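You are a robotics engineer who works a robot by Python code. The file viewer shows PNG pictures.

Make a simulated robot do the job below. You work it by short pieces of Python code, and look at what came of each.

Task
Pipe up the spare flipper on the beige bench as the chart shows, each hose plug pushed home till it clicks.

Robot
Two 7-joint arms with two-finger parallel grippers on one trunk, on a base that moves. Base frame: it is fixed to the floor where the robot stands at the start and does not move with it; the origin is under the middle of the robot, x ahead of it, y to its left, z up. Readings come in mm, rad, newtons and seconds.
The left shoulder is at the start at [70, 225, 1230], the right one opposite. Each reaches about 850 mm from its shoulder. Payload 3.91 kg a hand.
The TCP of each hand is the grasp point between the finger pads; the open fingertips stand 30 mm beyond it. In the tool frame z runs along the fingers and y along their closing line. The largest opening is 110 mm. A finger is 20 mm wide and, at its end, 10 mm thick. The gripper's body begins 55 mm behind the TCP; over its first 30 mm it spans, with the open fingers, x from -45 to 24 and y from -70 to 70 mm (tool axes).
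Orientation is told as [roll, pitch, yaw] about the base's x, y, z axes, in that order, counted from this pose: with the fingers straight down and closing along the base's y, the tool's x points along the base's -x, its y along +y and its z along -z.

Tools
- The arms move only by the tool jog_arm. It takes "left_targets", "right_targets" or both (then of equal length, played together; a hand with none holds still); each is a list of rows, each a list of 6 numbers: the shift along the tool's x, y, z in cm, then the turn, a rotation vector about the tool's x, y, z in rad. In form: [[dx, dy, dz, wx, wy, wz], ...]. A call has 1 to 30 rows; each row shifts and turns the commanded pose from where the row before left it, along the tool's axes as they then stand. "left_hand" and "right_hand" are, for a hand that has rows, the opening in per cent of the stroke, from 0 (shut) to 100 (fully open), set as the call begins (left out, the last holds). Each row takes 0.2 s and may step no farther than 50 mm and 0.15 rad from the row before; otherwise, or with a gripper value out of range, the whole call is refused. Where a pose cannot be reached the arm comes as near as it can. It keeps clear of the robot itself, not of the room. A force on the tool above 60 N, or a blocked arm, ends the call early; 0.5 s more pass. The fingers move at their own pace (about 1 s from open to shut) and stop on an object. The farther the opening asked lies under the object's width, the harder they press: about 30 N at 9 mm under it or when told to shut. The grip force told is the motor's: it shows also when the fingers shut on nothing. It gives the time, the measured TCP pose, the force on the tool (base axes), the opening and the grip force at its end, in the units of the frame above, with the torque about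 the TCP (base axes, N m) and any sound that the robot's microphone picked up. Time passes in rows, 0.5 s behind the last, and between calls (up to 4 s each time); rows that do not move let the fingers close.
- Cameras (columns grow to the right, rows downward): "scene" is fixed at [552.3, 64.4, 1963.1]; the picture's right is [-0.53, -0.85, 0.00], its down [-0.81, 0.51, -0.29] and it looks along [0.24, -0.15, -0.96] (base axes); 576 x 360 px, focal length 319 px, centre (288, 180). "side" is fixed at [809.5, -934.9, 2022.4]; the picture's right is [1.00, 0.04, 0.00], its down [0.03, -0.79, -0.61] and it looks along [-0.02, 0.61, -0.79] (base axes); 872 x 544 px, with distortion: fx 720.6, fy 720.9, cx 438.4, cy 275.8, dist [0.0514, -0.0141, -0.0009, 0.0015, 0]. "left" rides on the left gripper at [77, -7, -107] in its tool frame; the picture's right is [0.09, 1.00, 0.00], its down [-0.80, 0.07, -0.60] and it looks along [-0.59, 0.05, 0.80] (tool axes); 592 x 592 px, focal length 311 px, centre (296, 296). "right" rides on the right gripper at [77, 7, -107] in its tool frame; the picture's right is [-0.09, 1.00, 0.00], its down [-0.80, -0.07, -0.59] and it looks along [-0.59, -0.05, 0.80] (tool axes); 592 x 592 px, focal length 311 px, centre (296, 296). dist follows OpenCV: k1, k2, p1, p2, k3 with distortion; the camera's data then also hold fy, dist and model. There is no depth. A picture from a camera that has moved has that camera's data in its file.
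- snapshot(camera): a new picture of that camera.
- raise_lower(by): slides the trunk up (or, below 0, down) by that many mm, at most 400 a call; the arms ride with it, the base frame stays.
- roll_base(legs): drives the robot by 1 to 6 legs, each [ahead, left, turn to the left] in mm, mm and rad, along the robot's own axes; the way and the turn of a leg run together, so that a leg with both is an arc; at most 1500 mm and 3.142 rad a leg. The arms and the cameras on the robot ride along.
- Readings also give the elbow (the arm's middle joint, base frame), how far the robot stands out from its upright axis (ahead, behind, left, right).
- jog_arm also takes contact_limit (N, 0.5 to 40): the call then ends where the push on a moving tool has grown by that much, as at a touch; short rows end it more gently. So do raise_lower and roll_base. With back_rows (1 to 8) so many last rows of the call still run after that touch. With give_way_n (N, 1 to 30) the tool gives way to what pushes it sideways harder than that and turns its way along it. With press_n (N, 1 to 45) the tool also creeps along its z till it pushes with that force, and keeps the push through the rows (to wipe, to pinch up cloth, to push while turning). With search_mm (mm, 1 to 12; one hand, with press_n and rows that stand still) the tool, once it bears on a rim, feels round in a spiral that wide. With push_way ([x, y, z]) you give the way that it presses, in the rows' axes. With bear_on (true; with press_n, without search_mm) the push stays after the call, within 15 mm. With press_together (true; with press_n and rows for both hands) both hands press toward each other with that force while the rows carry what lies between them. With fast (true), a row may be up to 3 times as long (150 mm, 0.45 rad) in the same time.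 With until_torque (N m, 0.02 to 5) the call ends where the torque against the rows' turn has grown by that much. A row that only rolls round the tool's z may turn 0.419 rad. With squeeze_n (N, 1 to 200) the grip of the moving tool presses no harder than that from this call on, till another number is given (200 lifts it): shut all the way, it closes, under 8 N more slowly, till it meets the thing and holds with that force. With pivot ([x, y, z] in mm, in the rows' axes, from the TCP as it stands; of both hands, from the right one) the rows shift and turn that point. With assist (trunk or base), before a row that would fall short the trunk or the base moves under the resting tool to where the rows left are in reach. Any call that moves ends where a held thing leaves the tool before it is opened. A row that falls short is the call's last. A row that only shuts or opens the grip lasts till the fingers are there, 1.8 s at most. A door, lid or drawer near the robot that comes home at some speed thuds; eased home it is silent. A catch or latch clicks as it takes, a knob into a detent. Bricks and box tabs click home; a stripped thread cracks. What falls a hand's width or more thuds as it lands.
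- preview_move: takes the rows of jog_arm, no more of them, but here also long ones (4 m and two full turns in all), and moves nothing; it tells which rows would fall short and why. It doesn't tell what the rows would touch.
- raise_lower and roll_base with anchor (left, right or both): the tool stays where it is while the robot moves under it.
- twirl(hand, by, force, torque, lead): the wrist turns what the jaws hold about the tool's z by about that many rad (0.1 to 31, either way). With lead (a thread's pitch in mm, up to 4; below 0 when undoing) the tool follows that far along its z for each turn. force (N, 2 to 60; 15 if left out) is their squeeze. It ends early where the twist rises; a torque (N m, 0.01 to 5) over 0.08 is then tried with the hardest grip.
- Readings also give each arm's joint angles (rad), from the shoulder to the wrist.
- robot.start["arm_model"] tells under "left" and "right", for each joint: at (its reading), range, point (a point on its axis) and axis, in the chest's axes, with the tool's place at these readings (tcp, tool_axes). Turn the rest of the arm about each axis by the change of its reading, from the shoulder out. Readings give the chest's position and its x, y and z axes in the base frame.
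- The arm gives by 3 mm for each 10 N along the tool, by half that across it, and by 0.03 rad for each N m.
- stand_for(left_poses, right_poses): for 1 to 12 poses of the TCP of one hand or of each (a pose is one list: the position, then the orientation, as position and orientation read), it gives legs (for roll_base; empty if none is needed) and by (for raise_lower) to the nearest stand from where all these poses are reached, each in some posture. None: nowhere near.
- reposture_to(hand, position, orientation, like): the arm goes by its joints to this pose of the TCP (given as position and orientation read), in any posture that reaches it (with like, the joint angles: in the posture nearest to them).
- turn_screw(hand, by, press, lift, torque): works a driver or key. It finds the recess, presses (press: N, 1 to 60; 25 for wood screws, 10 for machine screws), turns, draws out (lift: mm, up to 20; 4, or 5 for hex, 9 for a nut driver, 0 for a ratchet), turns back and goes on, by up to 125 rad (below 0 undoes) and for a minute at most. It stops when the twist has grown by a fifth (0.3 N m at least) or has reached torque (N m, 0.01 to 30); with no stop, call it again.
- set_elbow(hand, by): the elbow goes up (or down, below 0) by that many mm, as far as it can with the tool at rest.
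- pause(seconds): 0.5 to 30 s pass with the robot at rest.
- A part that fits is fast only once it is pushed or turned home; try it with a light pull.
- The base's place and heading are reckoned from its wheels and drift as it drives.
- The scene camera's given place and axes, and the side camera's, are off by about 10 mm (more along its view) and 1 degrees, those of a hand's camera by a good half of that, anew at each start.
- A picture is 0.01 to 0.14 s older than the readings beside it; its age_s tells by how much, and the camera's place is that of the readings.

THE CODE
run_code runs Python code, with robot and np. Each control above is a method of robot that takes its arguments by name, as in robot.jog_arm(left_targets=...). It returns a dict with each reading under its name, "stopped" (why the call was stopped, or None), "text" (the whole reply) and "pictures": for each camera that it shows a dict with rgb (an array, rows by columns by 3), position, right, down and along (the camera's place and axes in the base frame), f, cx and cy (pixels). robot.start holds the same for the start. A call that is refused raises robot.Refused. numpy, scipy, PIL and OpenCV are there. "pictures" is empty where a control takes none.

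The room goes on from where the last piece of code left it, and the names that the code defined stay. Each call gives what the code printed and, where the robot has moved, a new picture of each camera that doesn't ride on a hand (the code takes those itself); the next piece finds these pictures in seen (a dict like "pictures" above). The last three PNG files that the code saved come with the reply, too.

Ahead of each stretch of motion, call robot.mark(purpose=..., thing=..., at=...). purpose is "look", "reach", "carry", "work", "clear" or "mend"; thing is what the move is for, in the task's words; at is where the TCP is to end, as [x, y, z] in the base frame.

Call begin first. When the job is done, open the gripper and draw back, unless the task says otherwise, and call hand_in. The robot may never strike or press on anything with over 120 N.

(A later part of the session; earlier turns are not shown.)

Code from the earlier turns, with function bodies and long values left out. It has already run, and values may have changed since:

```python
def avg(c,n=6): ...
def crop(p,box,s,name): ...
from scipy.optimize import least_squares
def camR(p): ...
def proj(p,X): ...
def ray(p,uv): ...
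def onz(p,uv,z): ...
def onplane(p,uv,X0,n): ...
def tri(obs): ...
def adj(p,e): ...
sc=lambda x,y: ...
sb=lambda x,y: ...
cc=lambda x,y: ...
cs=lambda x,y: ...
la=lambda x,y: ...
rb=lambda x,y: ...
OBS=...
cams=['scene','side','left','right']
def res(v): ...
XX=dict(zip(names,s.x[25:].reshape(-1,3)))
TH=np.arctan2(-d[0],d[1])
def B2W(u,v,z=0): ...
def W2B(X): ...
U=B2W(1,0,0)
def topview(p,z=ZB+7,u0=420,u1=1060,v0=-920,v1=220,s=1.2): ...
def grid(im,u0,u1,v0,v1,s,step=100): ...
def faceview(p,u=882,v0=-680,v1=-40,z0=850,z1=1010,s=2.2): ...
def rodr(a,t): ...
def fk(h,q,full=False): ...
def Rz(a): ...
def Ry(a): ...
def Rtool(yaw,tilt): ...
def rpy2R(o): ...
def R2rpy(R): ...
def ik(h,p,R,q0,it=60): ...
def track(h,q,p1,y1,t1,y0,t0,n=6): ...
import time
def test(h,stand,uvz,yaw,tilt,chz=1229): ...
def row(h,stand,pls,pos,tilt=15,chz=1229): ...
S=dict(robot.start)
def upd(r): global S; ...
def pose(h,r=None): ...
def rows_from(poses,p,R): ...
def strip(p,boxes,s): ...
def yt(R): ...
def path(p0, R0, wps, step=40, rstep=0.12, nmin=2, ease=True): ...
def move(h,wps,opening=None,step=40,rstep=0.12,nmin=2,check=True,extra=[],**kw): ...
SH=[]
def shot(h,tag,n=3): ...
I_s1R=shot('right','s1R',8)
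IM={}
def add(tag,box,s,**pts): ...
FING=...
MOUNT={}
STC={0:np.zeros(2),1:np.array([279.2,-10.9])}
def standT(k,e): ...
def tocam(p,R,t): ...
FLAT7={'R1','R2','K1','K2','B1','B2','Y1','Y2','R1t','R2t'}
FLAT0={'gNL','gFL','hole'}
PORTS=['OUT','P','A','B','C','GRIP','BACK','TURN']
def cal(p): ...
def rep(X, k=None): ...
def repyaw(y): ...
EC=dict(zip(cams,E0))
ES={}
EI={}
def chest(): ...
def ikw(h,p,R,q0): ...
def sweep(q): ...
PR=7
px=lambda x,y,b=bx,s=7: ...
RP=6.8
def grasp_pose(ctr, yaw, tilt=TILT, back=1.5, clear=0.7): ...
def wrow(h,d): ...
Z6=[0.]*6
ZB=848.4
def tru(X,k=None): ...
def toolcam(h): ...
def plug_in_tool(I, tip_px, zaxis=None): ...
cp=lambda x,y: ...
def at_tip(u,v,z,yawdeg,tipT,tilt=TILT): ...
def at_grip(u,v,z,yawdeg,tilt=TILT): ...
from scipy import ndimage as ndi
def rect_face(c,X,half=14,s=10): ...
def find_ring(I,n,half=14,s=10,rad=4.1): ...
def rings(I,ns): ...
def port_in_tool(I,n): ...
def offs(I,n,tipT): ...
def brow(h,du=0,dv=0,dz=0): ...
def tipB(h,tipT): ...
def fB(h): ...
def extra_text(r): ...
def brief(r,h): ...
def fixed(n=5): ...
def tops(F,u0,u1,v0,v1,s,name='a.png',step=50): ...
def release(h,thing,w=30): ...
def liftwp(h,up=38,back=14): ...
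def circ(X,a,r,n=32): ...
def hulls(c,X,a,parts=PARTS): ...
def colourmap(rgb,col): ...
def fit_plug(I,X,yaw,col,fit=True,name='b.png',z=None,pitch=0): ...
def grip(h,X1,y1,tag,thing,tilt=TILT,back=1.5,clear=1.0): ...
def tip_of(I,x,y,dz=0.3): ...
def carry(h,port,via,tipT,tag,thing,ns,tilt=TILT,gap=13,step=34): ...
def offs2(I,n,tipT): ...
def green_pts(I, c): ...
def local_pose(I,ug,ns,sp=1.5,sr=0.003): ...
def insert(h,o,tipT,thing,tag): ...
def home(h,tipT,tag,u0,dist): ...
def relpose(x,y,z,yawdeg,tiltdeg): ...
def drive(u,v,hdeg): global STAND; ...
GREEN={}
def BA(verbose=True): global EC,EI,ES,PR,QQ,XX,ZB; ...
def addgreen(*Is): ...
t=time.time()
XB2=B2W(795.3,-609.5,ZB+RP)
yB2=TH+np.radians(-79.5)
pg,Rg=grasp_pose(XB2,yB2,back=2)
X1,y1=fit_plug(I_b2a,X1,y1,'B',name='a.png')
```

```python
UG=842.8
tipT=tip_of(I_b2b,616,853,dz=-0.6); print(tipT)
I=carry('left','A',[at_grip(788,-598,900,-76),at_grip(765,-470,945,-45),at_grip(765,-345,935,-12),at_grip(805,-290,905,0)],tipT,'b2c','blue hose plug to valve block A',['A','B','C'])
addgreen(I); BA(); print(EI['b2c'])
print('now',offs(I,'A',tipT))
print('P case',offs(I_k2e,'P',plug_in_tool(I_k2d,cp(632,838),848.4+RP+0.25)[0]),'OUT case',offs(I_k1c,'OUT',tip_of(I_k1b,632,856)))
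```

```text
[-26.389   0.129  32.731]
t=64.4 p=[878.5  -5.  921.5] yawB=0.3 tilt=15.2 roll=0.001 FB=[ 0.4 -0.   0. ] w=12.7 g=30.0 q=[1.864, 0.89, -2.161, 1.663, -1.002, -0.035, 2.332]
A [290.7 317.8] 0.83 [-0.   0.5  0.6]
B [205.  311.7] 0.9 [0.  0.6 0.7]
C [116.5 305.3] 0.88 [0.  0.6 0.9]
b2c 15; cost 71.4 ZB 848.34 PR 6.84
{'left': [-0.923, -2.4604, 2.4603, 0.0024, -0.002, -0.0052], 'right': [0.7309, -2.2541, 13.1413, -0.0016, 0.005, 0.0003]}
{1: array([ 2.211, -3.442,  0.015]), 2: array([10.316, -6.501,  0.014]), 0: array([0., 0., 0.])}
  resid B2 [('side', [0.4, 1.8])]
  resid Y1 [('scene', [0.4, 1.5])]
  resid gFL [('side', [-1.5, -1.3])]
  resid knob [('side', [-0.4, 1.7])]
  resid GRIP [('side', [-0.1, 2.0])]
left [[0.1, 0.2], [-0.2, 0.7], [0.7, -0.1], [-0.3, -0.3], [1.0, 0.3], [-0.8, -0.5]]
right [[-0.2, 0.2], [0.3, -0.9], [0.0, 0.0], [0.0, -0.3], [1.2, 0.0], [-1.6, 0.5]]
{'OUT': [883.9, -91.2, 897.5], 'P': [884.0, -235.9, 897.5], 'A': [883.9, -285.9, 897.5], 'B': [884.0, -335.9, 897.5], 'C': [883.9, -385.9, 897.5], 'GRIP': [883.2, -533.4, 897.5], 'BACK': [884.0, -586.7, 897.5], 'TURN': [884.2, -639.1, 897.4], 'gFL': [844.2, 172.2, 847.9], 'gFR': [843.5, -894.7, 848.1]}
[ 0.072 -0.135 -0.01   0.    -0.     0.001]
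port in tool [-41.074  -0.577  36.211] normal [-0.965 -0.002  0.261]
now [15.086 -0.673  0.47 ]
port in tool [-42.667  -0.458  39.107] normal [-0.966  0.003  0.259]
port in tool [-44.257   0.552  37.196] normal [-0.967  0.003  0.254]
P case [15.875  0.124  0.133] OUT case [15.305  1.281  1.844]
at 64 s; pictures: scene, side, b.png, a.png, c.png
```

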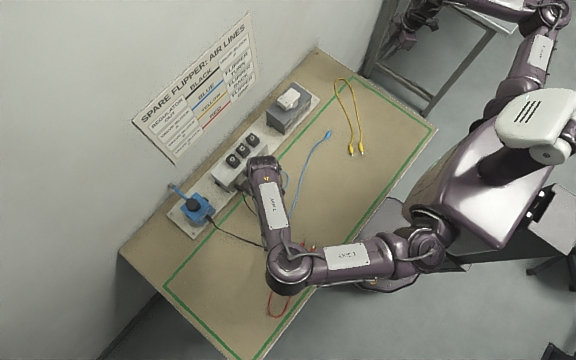

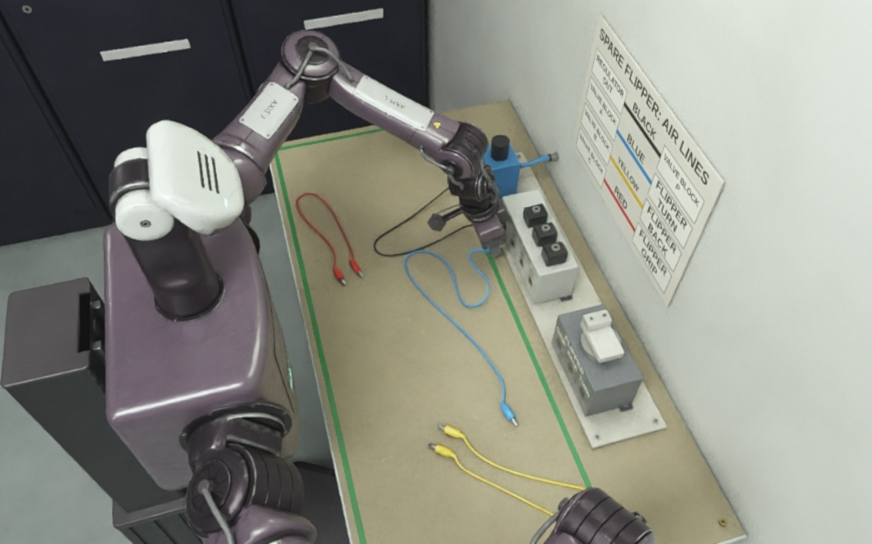

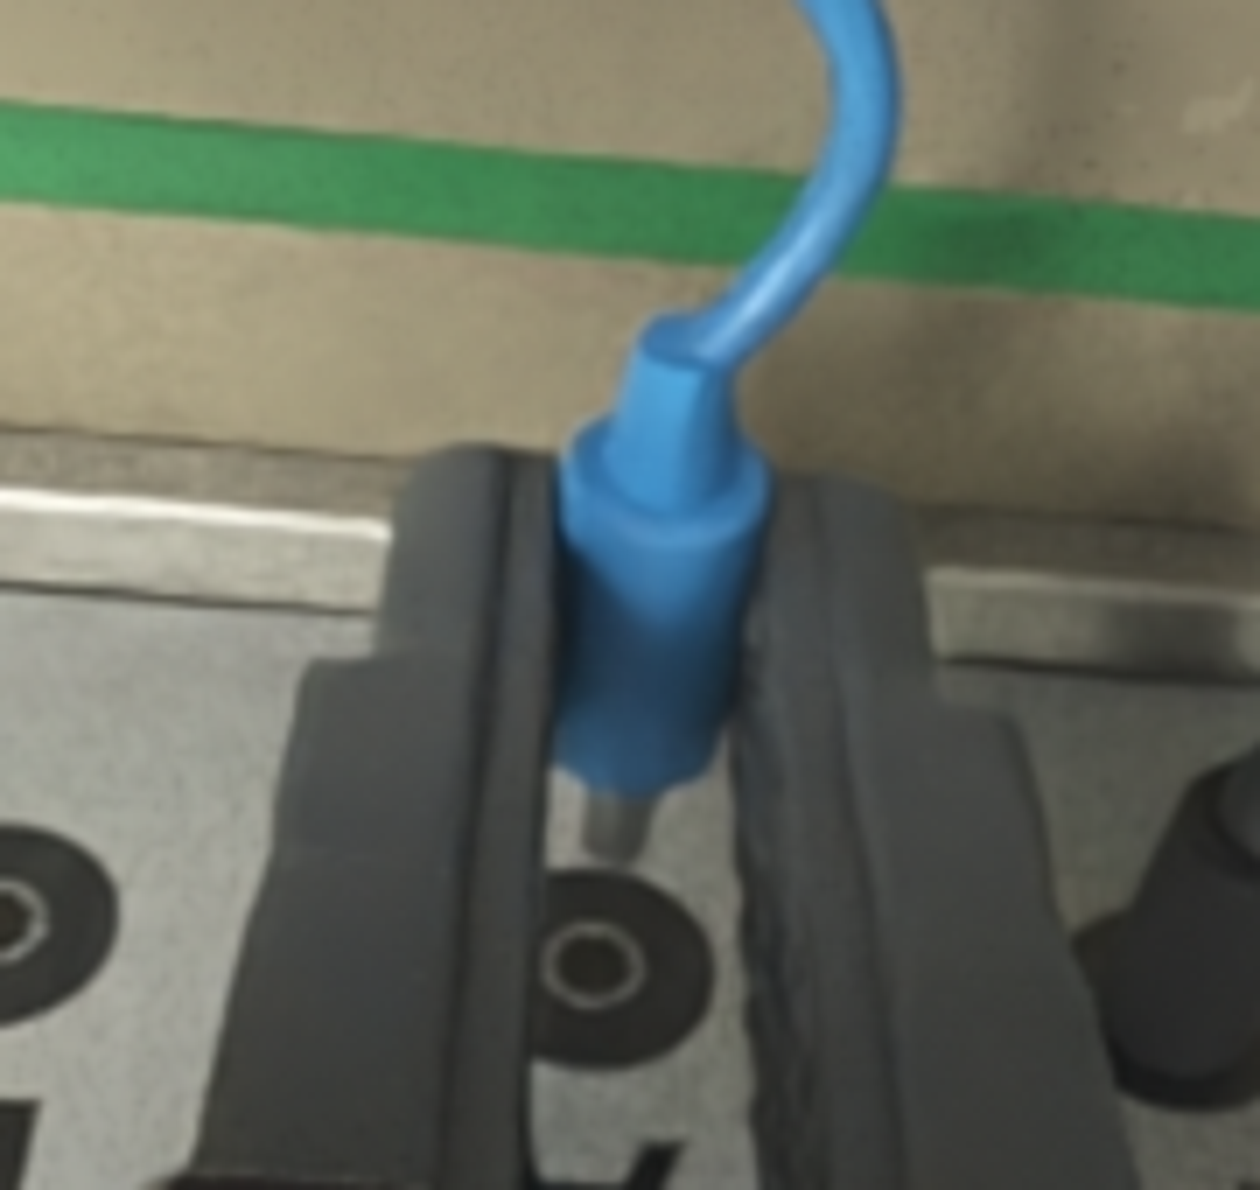

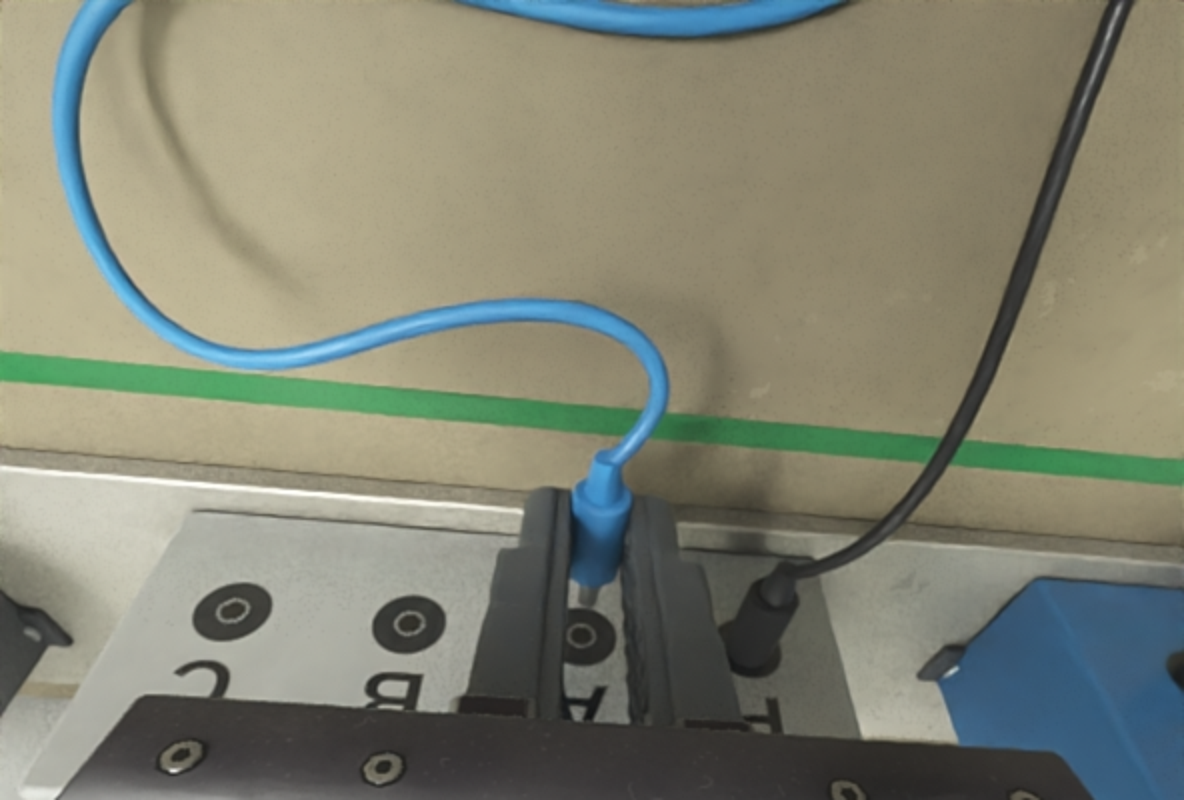

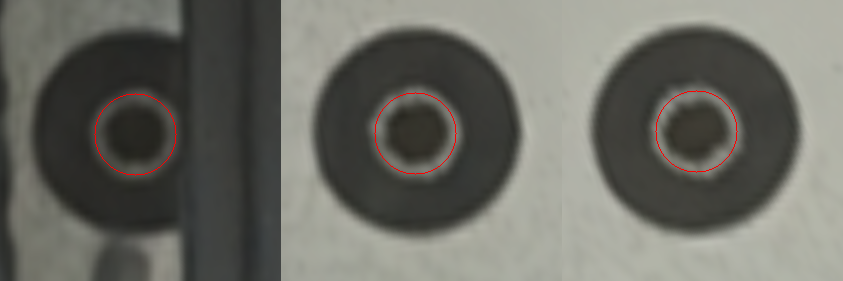

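```python
def insert(h,o,tipT,thing,tag):
    p,R=pose(h); y=repyaw(TH)
    robot.mark(purpose='work',thing=thing,at=(p+np.array([np.cos(y),np.sin(y),0])*(o[0]+14.5)).round(0).tolist())
    t0=tipB(h,tipT); n=3; a=(o[0]-4)/n
    rows=[brow(h,a,o[1]/n,o[2]/n)]*n+[brow(h,3.2)]*4
    r=upd(robot.jog_arm(**{h+'_targets':rows},contact_limit=13)); brief(r,h); d=tipB(h,tipT)-t0; dep=d[0]-o[0]; print('depth',dep,d)
    if dep<4:
        shot(h,tag,4); crop(SH[-1],(206,180,386,350),7,'b.png'); return False
    return home(h,tipT,tag,t0[0]+o[0],15.3-dep+0.52*(20+fB(h)[0]))
def home(h,tipT,tag,u0,dist):
    n=int(np.ceil(dist/2.5)); r=upd(robot.jog_arm(**{h+'_targets':[brow(h,dist/n)]*n},contact_limit=30)); brief(r,h); print('depth',tipB(h,tipT)[0]-u0)
    ok='snap' in r['text'] or 'click' in r['text']
    if ok:
        back=(-fB(h)[0]+5.5)*0.55
        r=upd(robot.jog_arm(**{h+'_targets':[brow(h,-back/4)]*4+[Z6]*2})); brief(r,h); print('after pull: depth',tipB(h,tipT)[0]-u0)
    shot(h,tag,4); crop(SH[-1],(206,180,386,350),7,'b.png'); return ok
print(insert('left',np.array([15.1,-0.65,0.45]),tipT,'blue hose plug into valve block A','b2d'))
```

```text
t=66.3 p=[900.9   3.6 924.2] yawB=0.3 tilt=15.1 roll=-0.004 FB=[-2.8  1.   1.1] w=12.6 g=29.8 q=[1.838, 0.831, -2.143, 1.557, -0.998, 0.01, 2.304]
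depth 8.807229616514656 [23.907  1.254  2.632]
t=68.1 p=[908.3   6.3 924. ] yawB=0.2 tilt=14.2 roll=0.0 FB=[-22.   -0.5   6.8] w=12.7 g=29.9 q=[1.819, 0.789, -2.135, 1.485, -1.007, 0.049, 2.281]
  >> heard: snap
depth 16.27796824531265
t=69.4 p=[907.1   4.9 923.5] yawB=0.4 tilt=15.8 roll=-0.002 FB=[ 7.   2.5 -0.3] w=12.6 g=30.3 q=[1.831, 0.827, -2.143, 1.55, -0.984, -0.002, 2.306]
after pull: depth 15.426119940342232
True
at 69 s; pictures: scene, side, b.png
```

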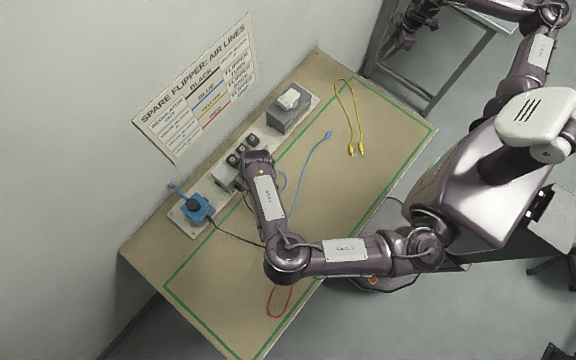

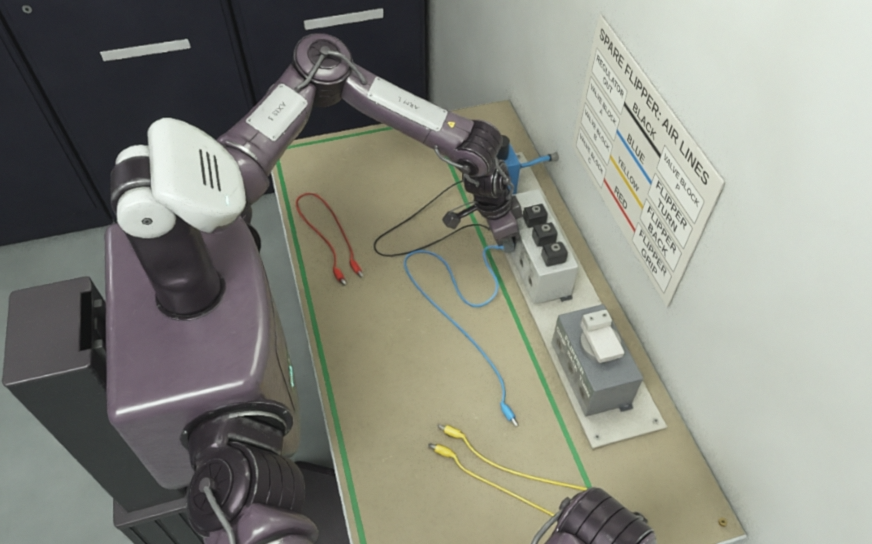

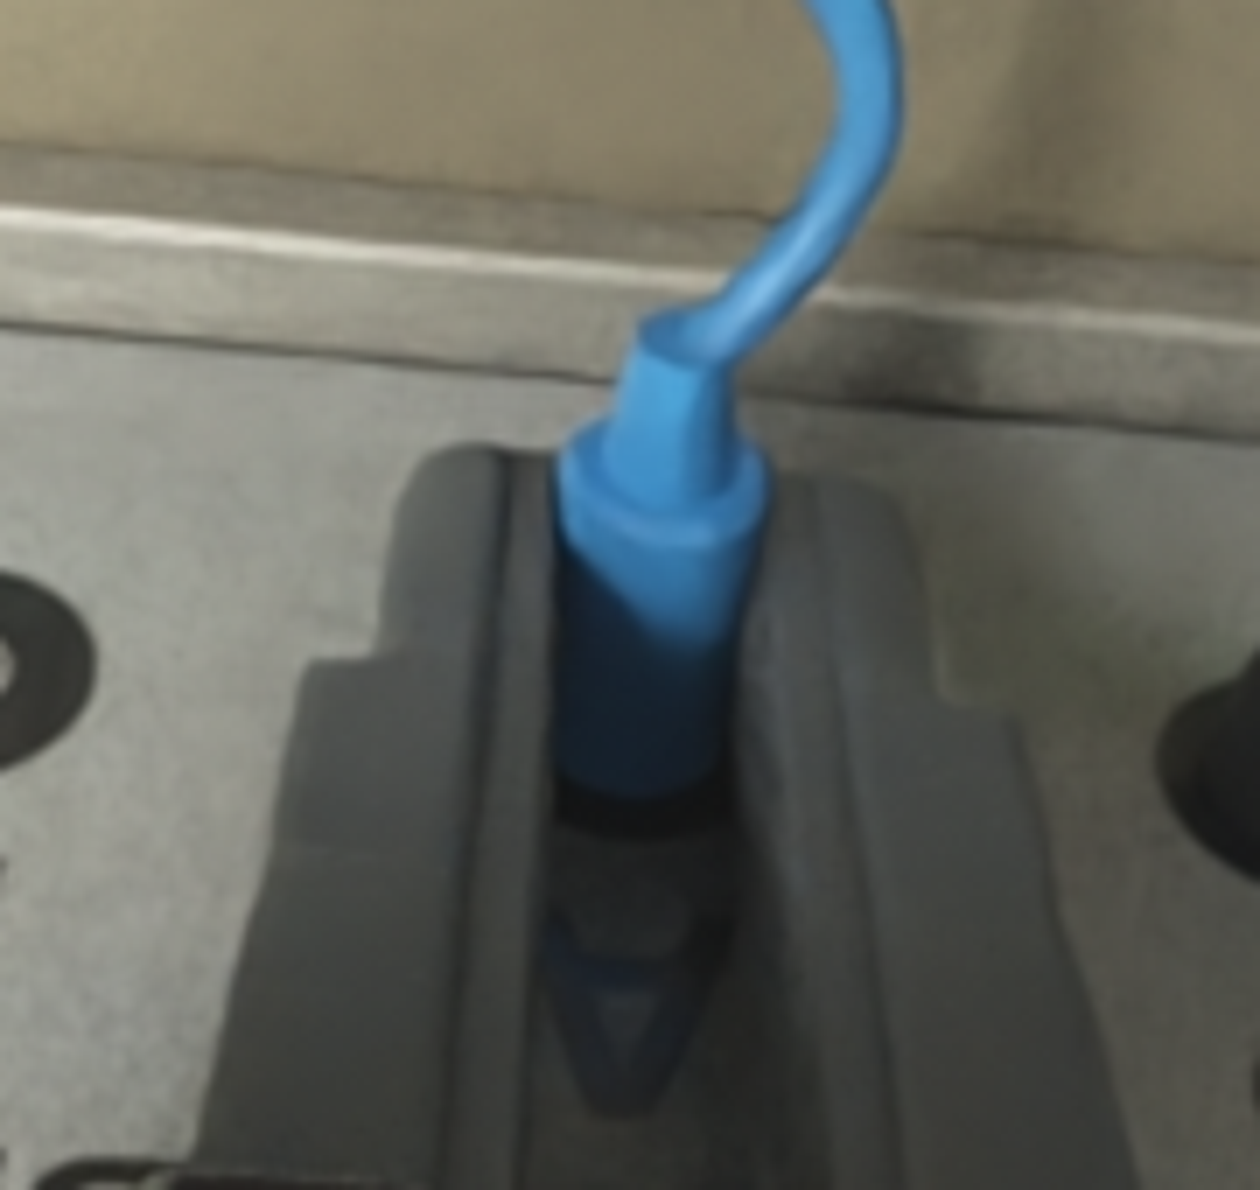

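```python
X1,y1=fit_plug(I_b2a,XX['B1'],TH+np.radians(-79),'B',name='a.png')
release('left','blue hose plug in valve block A')
pg,Rg=grasp_pose(X1,y1)
robot.mark(purpose='reach',thing='second blue hose plug',at=pg.round(0).tolist())
r=move('left',[liftwp('left',42,12),at_grip(790,-440,955,-40),(pg+[0,0,52]-Rg[:,2]*12,Rg),(pg+[0,0,26],Rg)],step=40)
shot('left','b1a',4); X1,y1=fit_plug(I_b1a,X1,y1,'B')
```

```text
plug [ 759.6 -621.1  855.1] yawB -77.4 box (146, 148, 306, 308)
t=71.8 p=[907.6   4.5 923.6] yawB=-0.2 tilt=15.1 roll=-0.008 FB=[ 0.9 -0.5  0.1] w=29.7 g=0.0 q=[1.826, 0.819, -2.14, 1.531, -0.986, 0.017, 2.292]
t=76.0 p=[ 902.1 -343.   902.5] yawB=-77.1 tilt=14.6 roll=0.003 FB=[-0.3  0.6  0.1] w=29.7 g=0.0 q=[1.761, 0.22, -2.056, 1.63, -0.859, 0.133, 1.667]
plug [ 759.9 -620.2  855.1] yawB -77.4 box (224, 158, 384, 318)
at 76 s; pictures: scene, side, a.png, b.png
```

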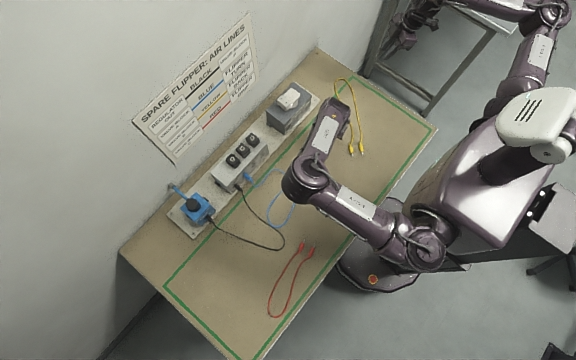

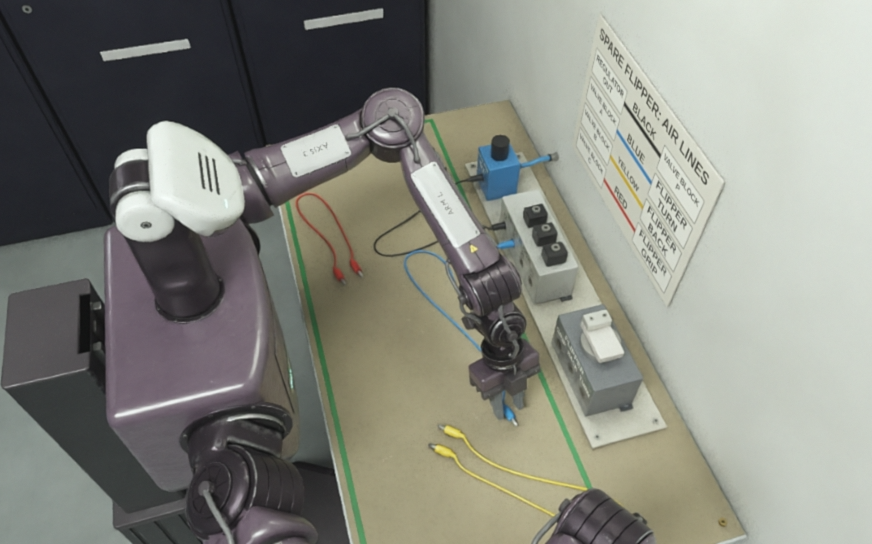

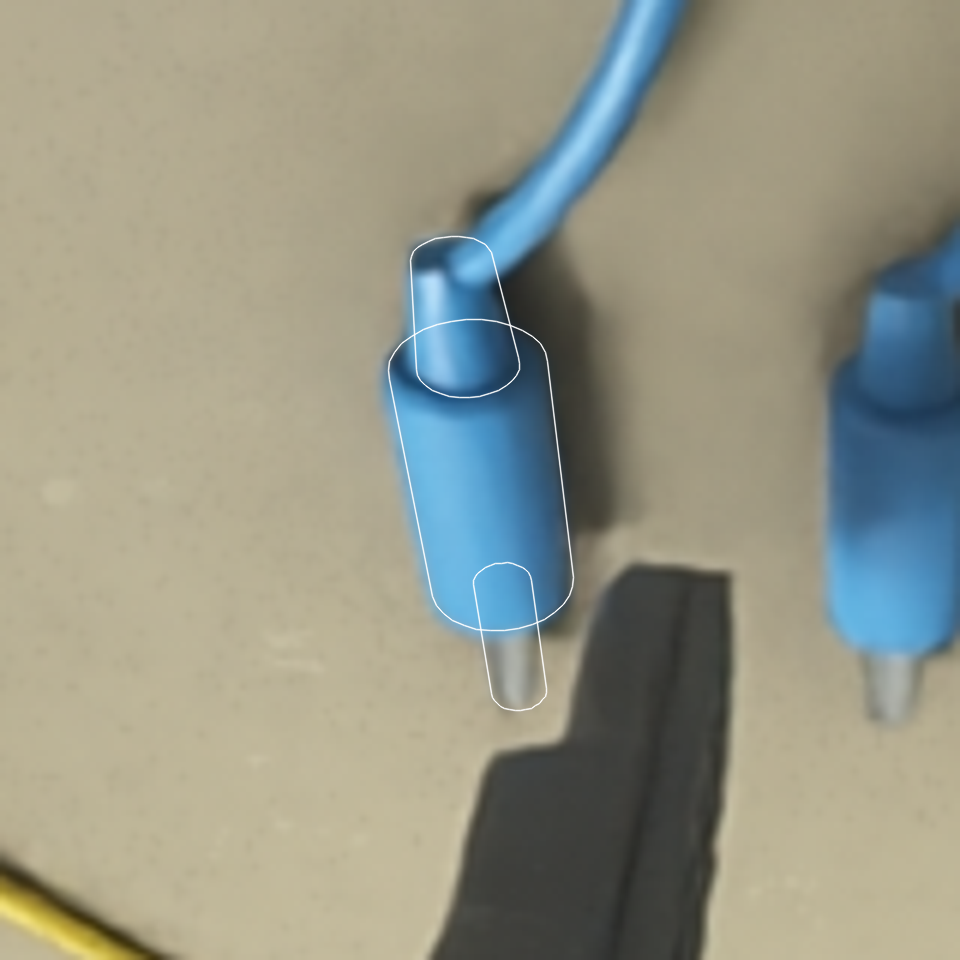

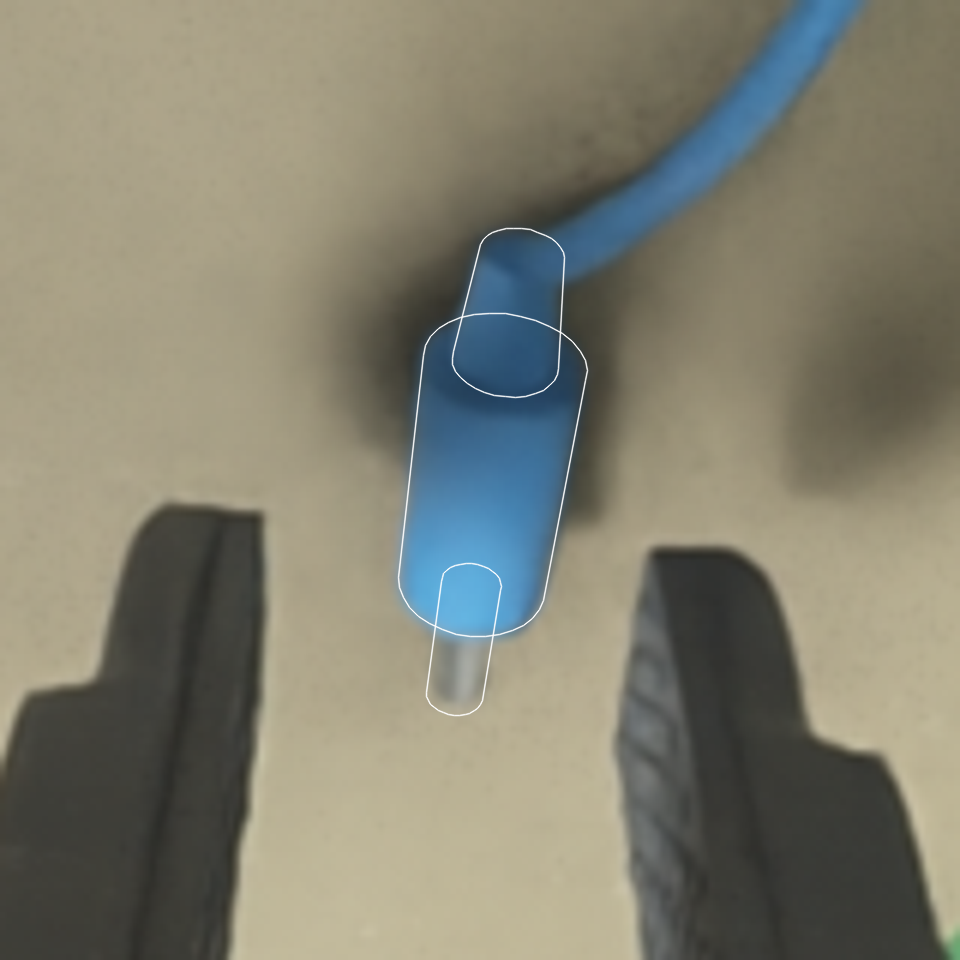

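```python
I0=grip('left',X1,y1,'b1b','second blue hose plug',back=1.5,clear=1.5); crop(I0,(206,180,386,350),7,'g.png')
assert 11.5<S['left_width']<14
I=carry('left','TURN',[at_grip(763,-626,885,-72),at_grip(785,-642,903,-30),at_grip(818,-640,899,-4)],tipT,'b1c','blue hose plug to flipper TURN',['TURN','BACK','GRIP'])
addgreen(I); BA(); print(EI['b1c'])
```

```text
t=77.0 p=[ 905.5 -335.3  881.8] yawB=-77.5 tilt=15.1 roll=-0.003 FB=[ 0.5 -0.1  0. ] w=29.7 g=0.1 q=[1.719, 0.216, -2.093, 1.592, -0.81, 0.122, 1.623]
t=78.0 p=[ 905.3 -334.9  882.1] yawB=-77.5 tilt=15.1 roll=-0.003 FB=[-0.8 -0.2  0.5] w=12.8 g=29.5 q=[1.719, 0.218, -2.093, 1.593, -0.812, 0.124, 1.623]
wanted [ 904.781 -338.594  881.404] mean z 881.95
t=81.3 p=[ 988.2 -342.7  922.6] yawB=-0.0 tilt=15.1 roll=0.001 FB=[ 0.9 -0.6 -0.3] w=12.8 g=30.1 q=[1.644, -0.056, -1.881, 1.175, -1.222, -0.07, 2.822]
TURN [297.8 315.8] 0.83 [-0.   0.8  1.6]
BACK [384.1 322.4] 0.85 [0.  0.1 1.7]
GRIP [467.7 328.3] 0.83 [ 0.  -2.2  1.9]
b1c 2; cost 73.0 ZB 848.37 PR 6.85
{'left': [-0.9966, -2.4513, 2.4073, 0.0025, -0.0015, -0.0053], 'right': [0.7185, -2.2648, 13.1346, -0.0017, 0.0051, 0.0002]}
{1: array([ 2.119, -3.343,  0.015]), 2: array([10.033, -6.318,  0.014]), 0: array([0., 0., 0.])}
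  resid B2 [('side', [0.4, 1.9])]
  resid Y1 [('scene', [0.4, 1.5])]
  resid gFL [('side', [-1.5, -1.4])]
  resid knob [('side', [-0.4, 1.7])]
  resid GRIP [('side', [0.3, 2.4])]
left [[0.1, 0.2], [-0.2, 0.7], [0.6, -0.0], [-0.4, -0.3], [1.0, 0.3], [-0.9, -0.5]]
right [[-0.2, 0.1], [0.3, -0.9], [0.0, 0.1], [0.0, -0.3], [1.2, 0.0], [-1.6, 0.5]]
{'OUT': [883.9, -91.0, 897.6], 'P': [884.0, -235.7, 897.6], 'A': [883.9, -285.7, 897.6], 'B': [884.0, -335.7, 897.6], 'C': [883.9, -385.7, 897.6], 'GRIP': [883.6, -534.1, 897.6], 'BACK': [884.0, -586.1, 897.6], 'TURN': [884.1, -638.3, 897.5], 'gFL': [844.2, 172.4, 848.0], 'gFR': [843.6, -894.5, 848.1]}
[-0.122 -0.976 -0.353  0.001  0.    -0.   ]
at 81 s; pictures: scene, side, b.png, a.png, c.png
```

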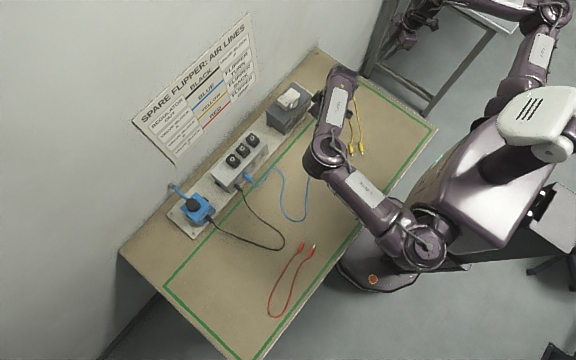

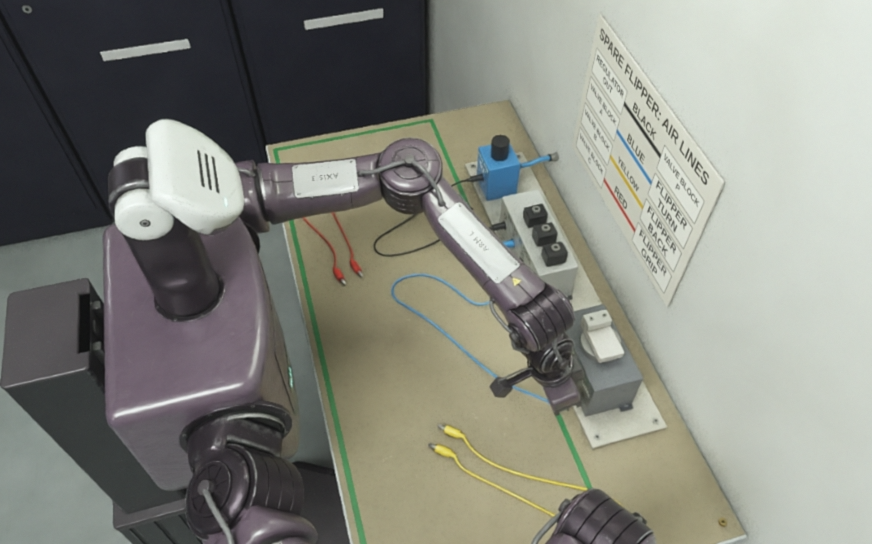

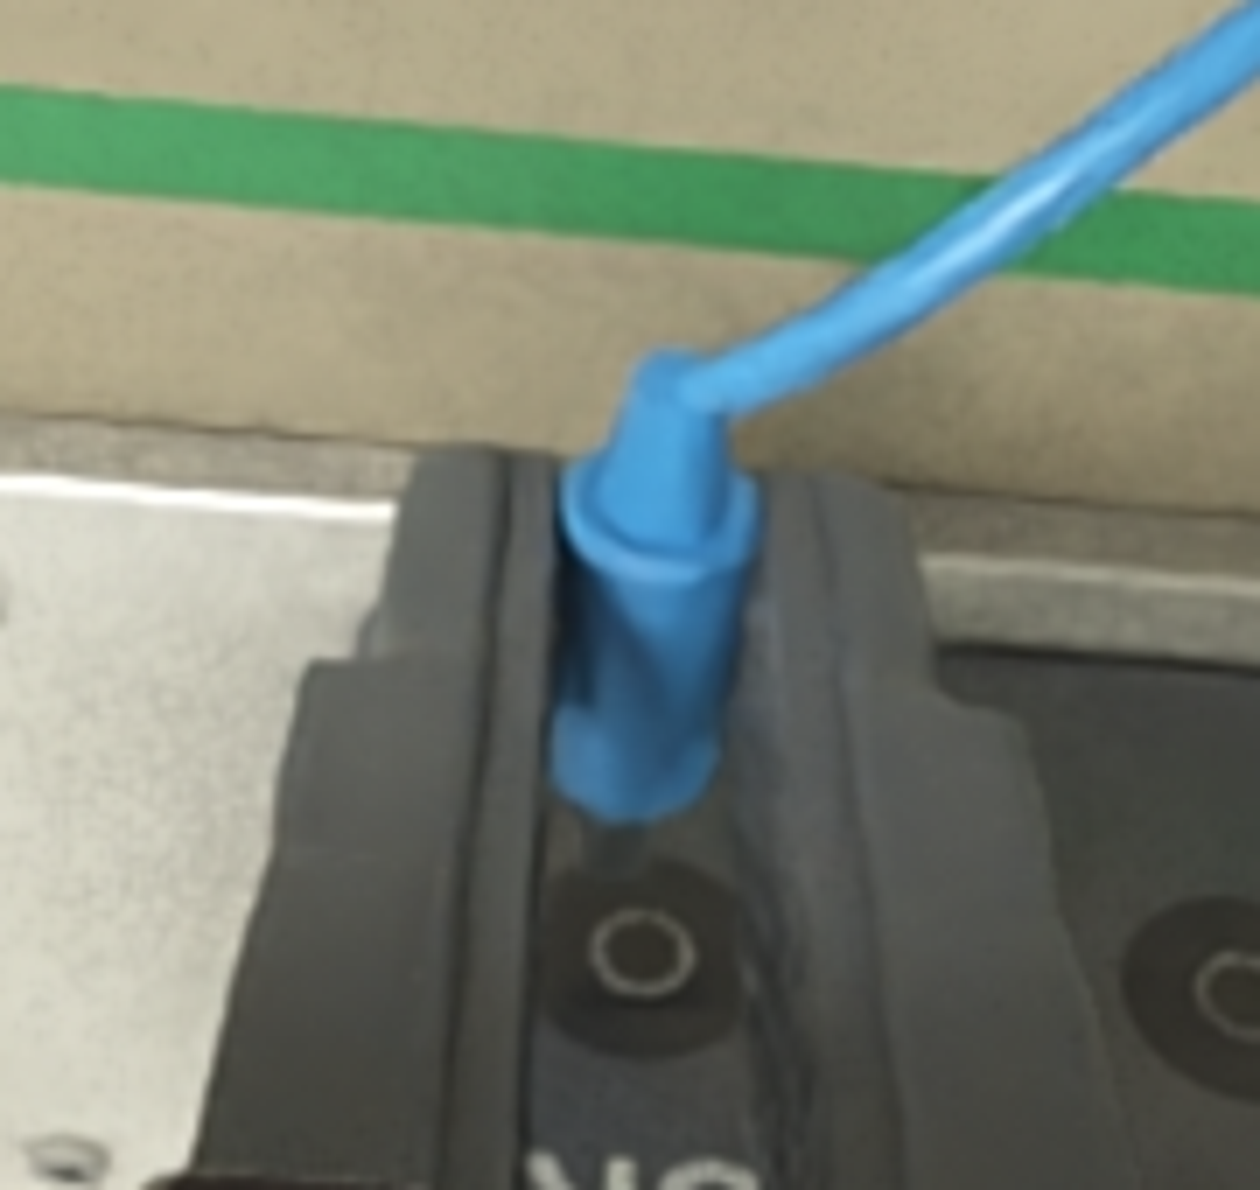

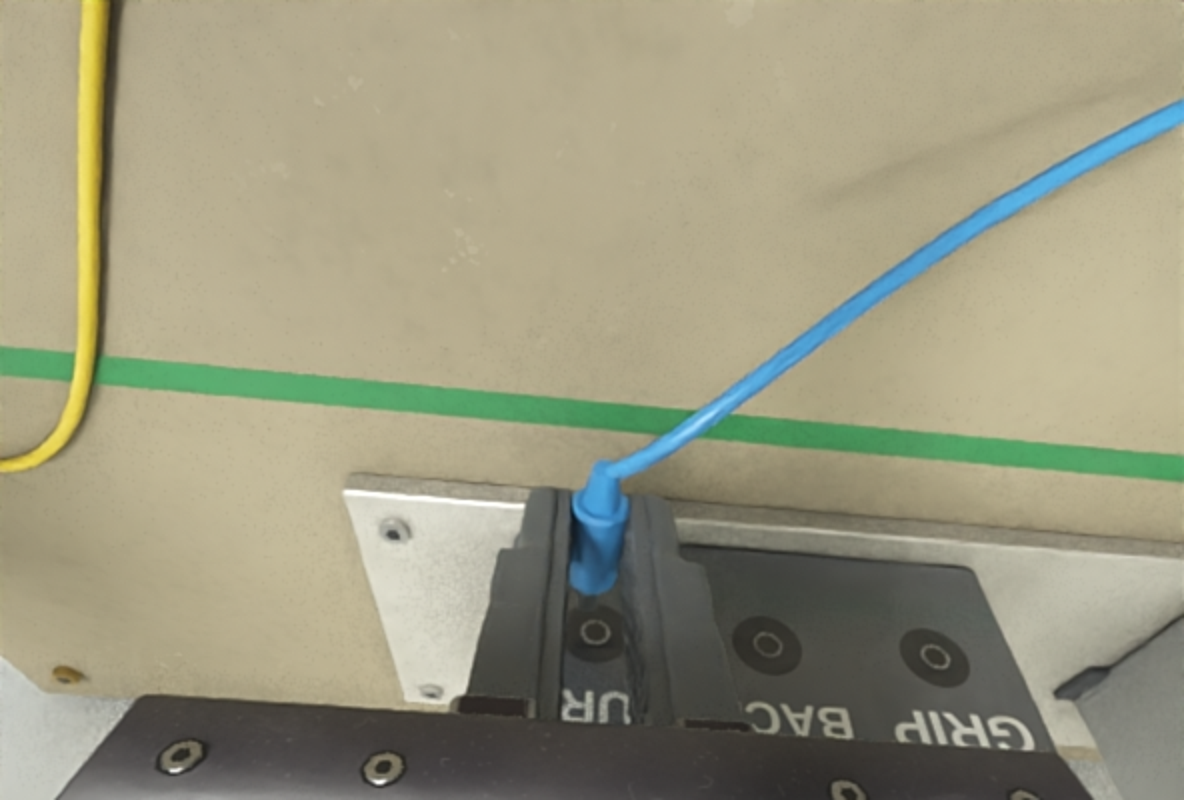

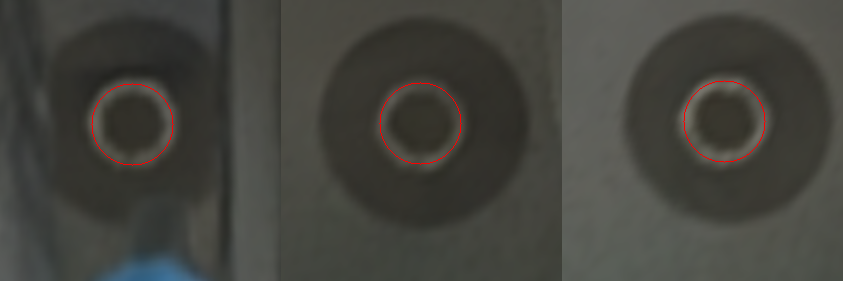

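```python
def green_pts(I,c):
    f=I['rgb'].astype(np.float32); g=(f[...,1]-f[...,0])/(f.sum(2)+1); out=[]
    ug=W2B(XX['gFL'])[0]; us=ug+np.arange(-16,16.01,0.1)
    for v in np.arange(-880,160,8.):
        X=us[:,None]*U+B2W(0,v,ZB)
        if ((X-c['position'])@c['along']).min()<30: continue
        uv=proj(c,X)
        if uv.min()<3 or uv[:,0].max()>588 or uv[:,1].max()>340: continue
        s_=ndi.map_coordinates(g,[uv[:,1]-.5,uv[:,0]-.5],order=1)
        if s_.max()<0.13 or not(-.08<s_[0]<-.002 and -.08<s_[-1]<-.002): continue
        m=s_>(np.percentile(s_,85)+s_[0])/2; w=m.sum()*0.1
        if 8<w<11.5 and (np.diff(m.astype(int))!=0).sum()==2: out.append((proj(c,B2W(us[m].mean(),v,ZB)),us[m].mean(),v,w))
    return out
addgreen(I_b1c,I_b2c,I_b2a,I_s2L); BA(); print(EI['b1c'])
crop(I_b1b,(206,180,386,350),7,'b.png')
print('A case',offs(I_b2c,'A',tip_of(I_b2b,616,853,dz=-0.6)))
```

```text
b1c 34; b2c 32; b2a 16; s2L 66; cost 74.6 ZB 848.35 PR 6.85
{'left': [-0.9876, -2.4742, 2.4, 0.0023, -0.0016, -0.0048], 'right': [0.7163, -2.2677, 13.1348, -0.0018, 0.0051, 0.0001]}
{1: array([ 2.158, -3.209,  0.014]), 2: array([ 9.824, -6.004,  0.013]), 0: array([0., 0., 0.])}
  resid B2 [('side', [0.4, 1.9])]
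  resid Y1 [('scene', [0.4, 1.5])]
  resid gFL [('side', [-1.5, -1.4])]
  resid knob [('side', [-0.4, 1.7])]
  resid GRIP [('side', [0.4, 2.4])]
left [[0.1, 0.3], [-0.2, 0.8], [0.6, -0.1], [-0.4, -0.3], [1.0, 0.3], [-0.9, -0.5]]
right [[-0.2, 0.1], [0.3, -1.0], [0.0, 0.1], [0.0, -0.3], [1.2, 0.0], [-1.6, 0.5]]
{'OUT': [883.9, -91.1, 897.6], 'P': [884.0, -235.8, 897.6], 'A': [883.9, -285.8, 897.6], 'B': [884.0, -335.8, 897.6], 'C': [883.9, -385.8, 897.6], 'GRIP': [883.8, -534.3, 897.6], 'BACK': [884.0, -586.3, 897.6], 'TURN': [884.0, -638.4, 897.5], 'gFL': [844.3, 172.4, 847.9], 'gFR': [843.5, -894.5, 848.1]}
[-0.07  -0.995 -0.25   0.001 -0.     0.001]
port in tool [-41.042  -0.577  36.177] normal [-0.965 -0.001  0.261]
A case [14.987 -0.689  0.496]
at 81 s; pictures: b.png
```

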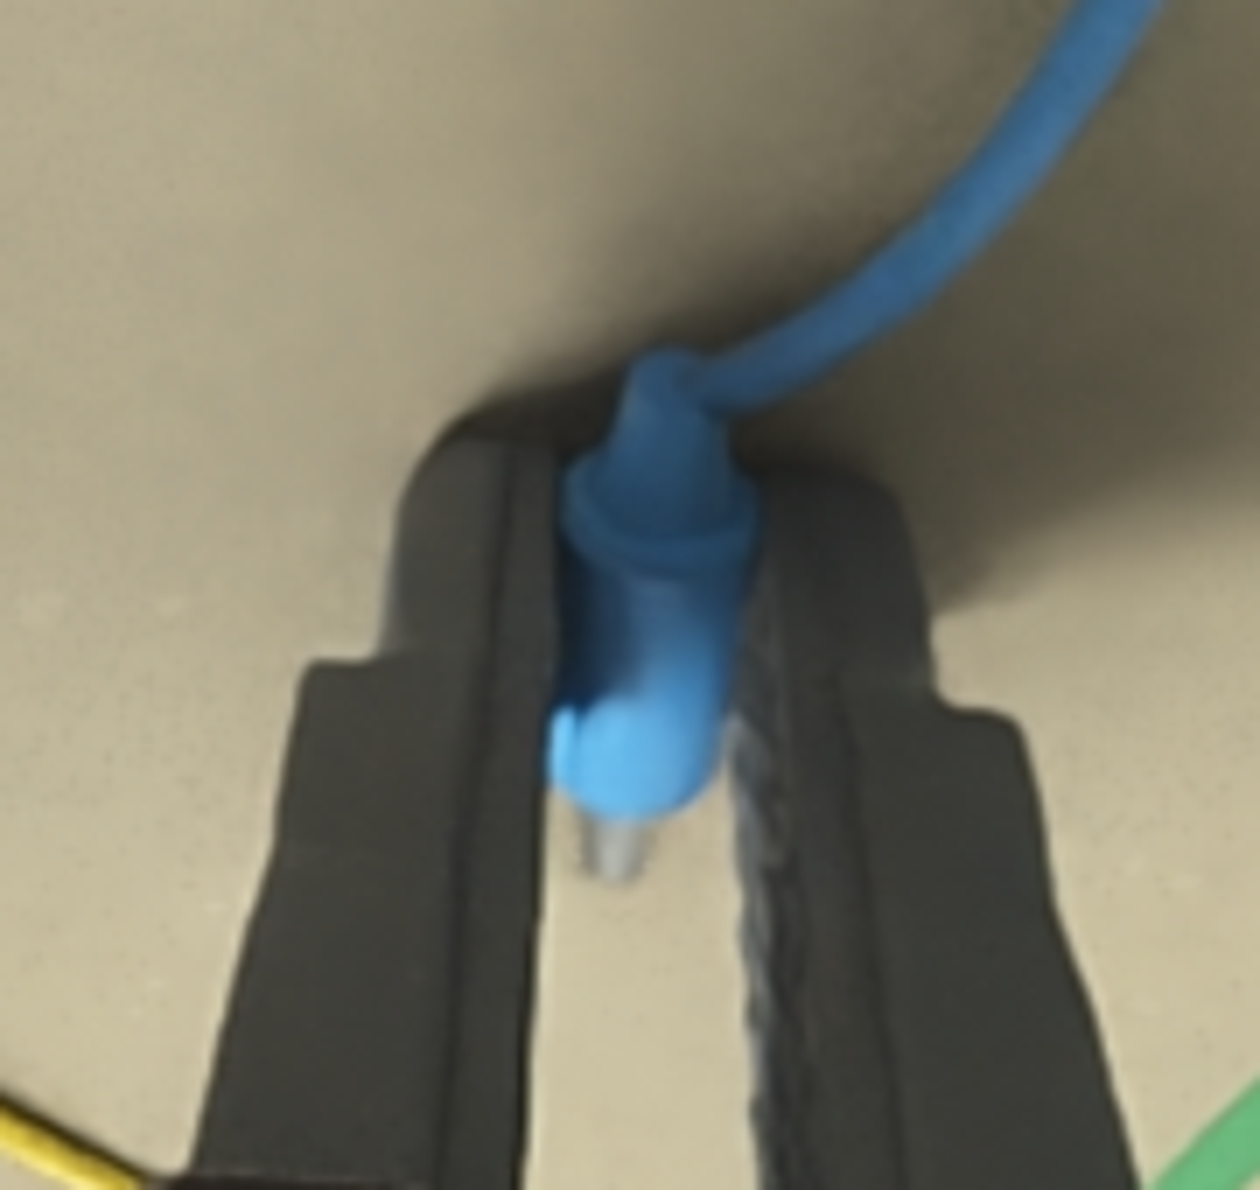

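```python
tipT=tip_of(I_b1b,613,873,dz=-0.6); o=offs(I_b1c,'TURN',tipT); print(tipT,o)
assert 6<o[0]<18 and abs(o[1])<5 and abs(o[2])<4
print(insert('left',o,tipT,'blue hose plug into flipper TURN','b1d'))
```

```text
port in tool [-40.686   3.609  38.035] normal [-0.965  0.001  0.261]
[-30.476   0.217  35.326] [10.565  3.384  0.048]
t=83.5 p=[ 997.3 -336.3  920.8] yawB=-0.3 tilt=14.7 roll=0.001 FB=[-3.1  0.6 -1.2] w=12.8 g=30.0 q=[1.634, -0.066, -1.883, 1.114, -1.216, -0.047, 2.772]
  >> stopped in row 7 (left hand): the force on the tool changed by as much as was asked; the commanded pose now lies on the row's line, as far along as the tool got
depth -0.15257777579555665 [10.412  3.153 -2.108]
False
at 84 s; pictures: scene, side, b.png
```

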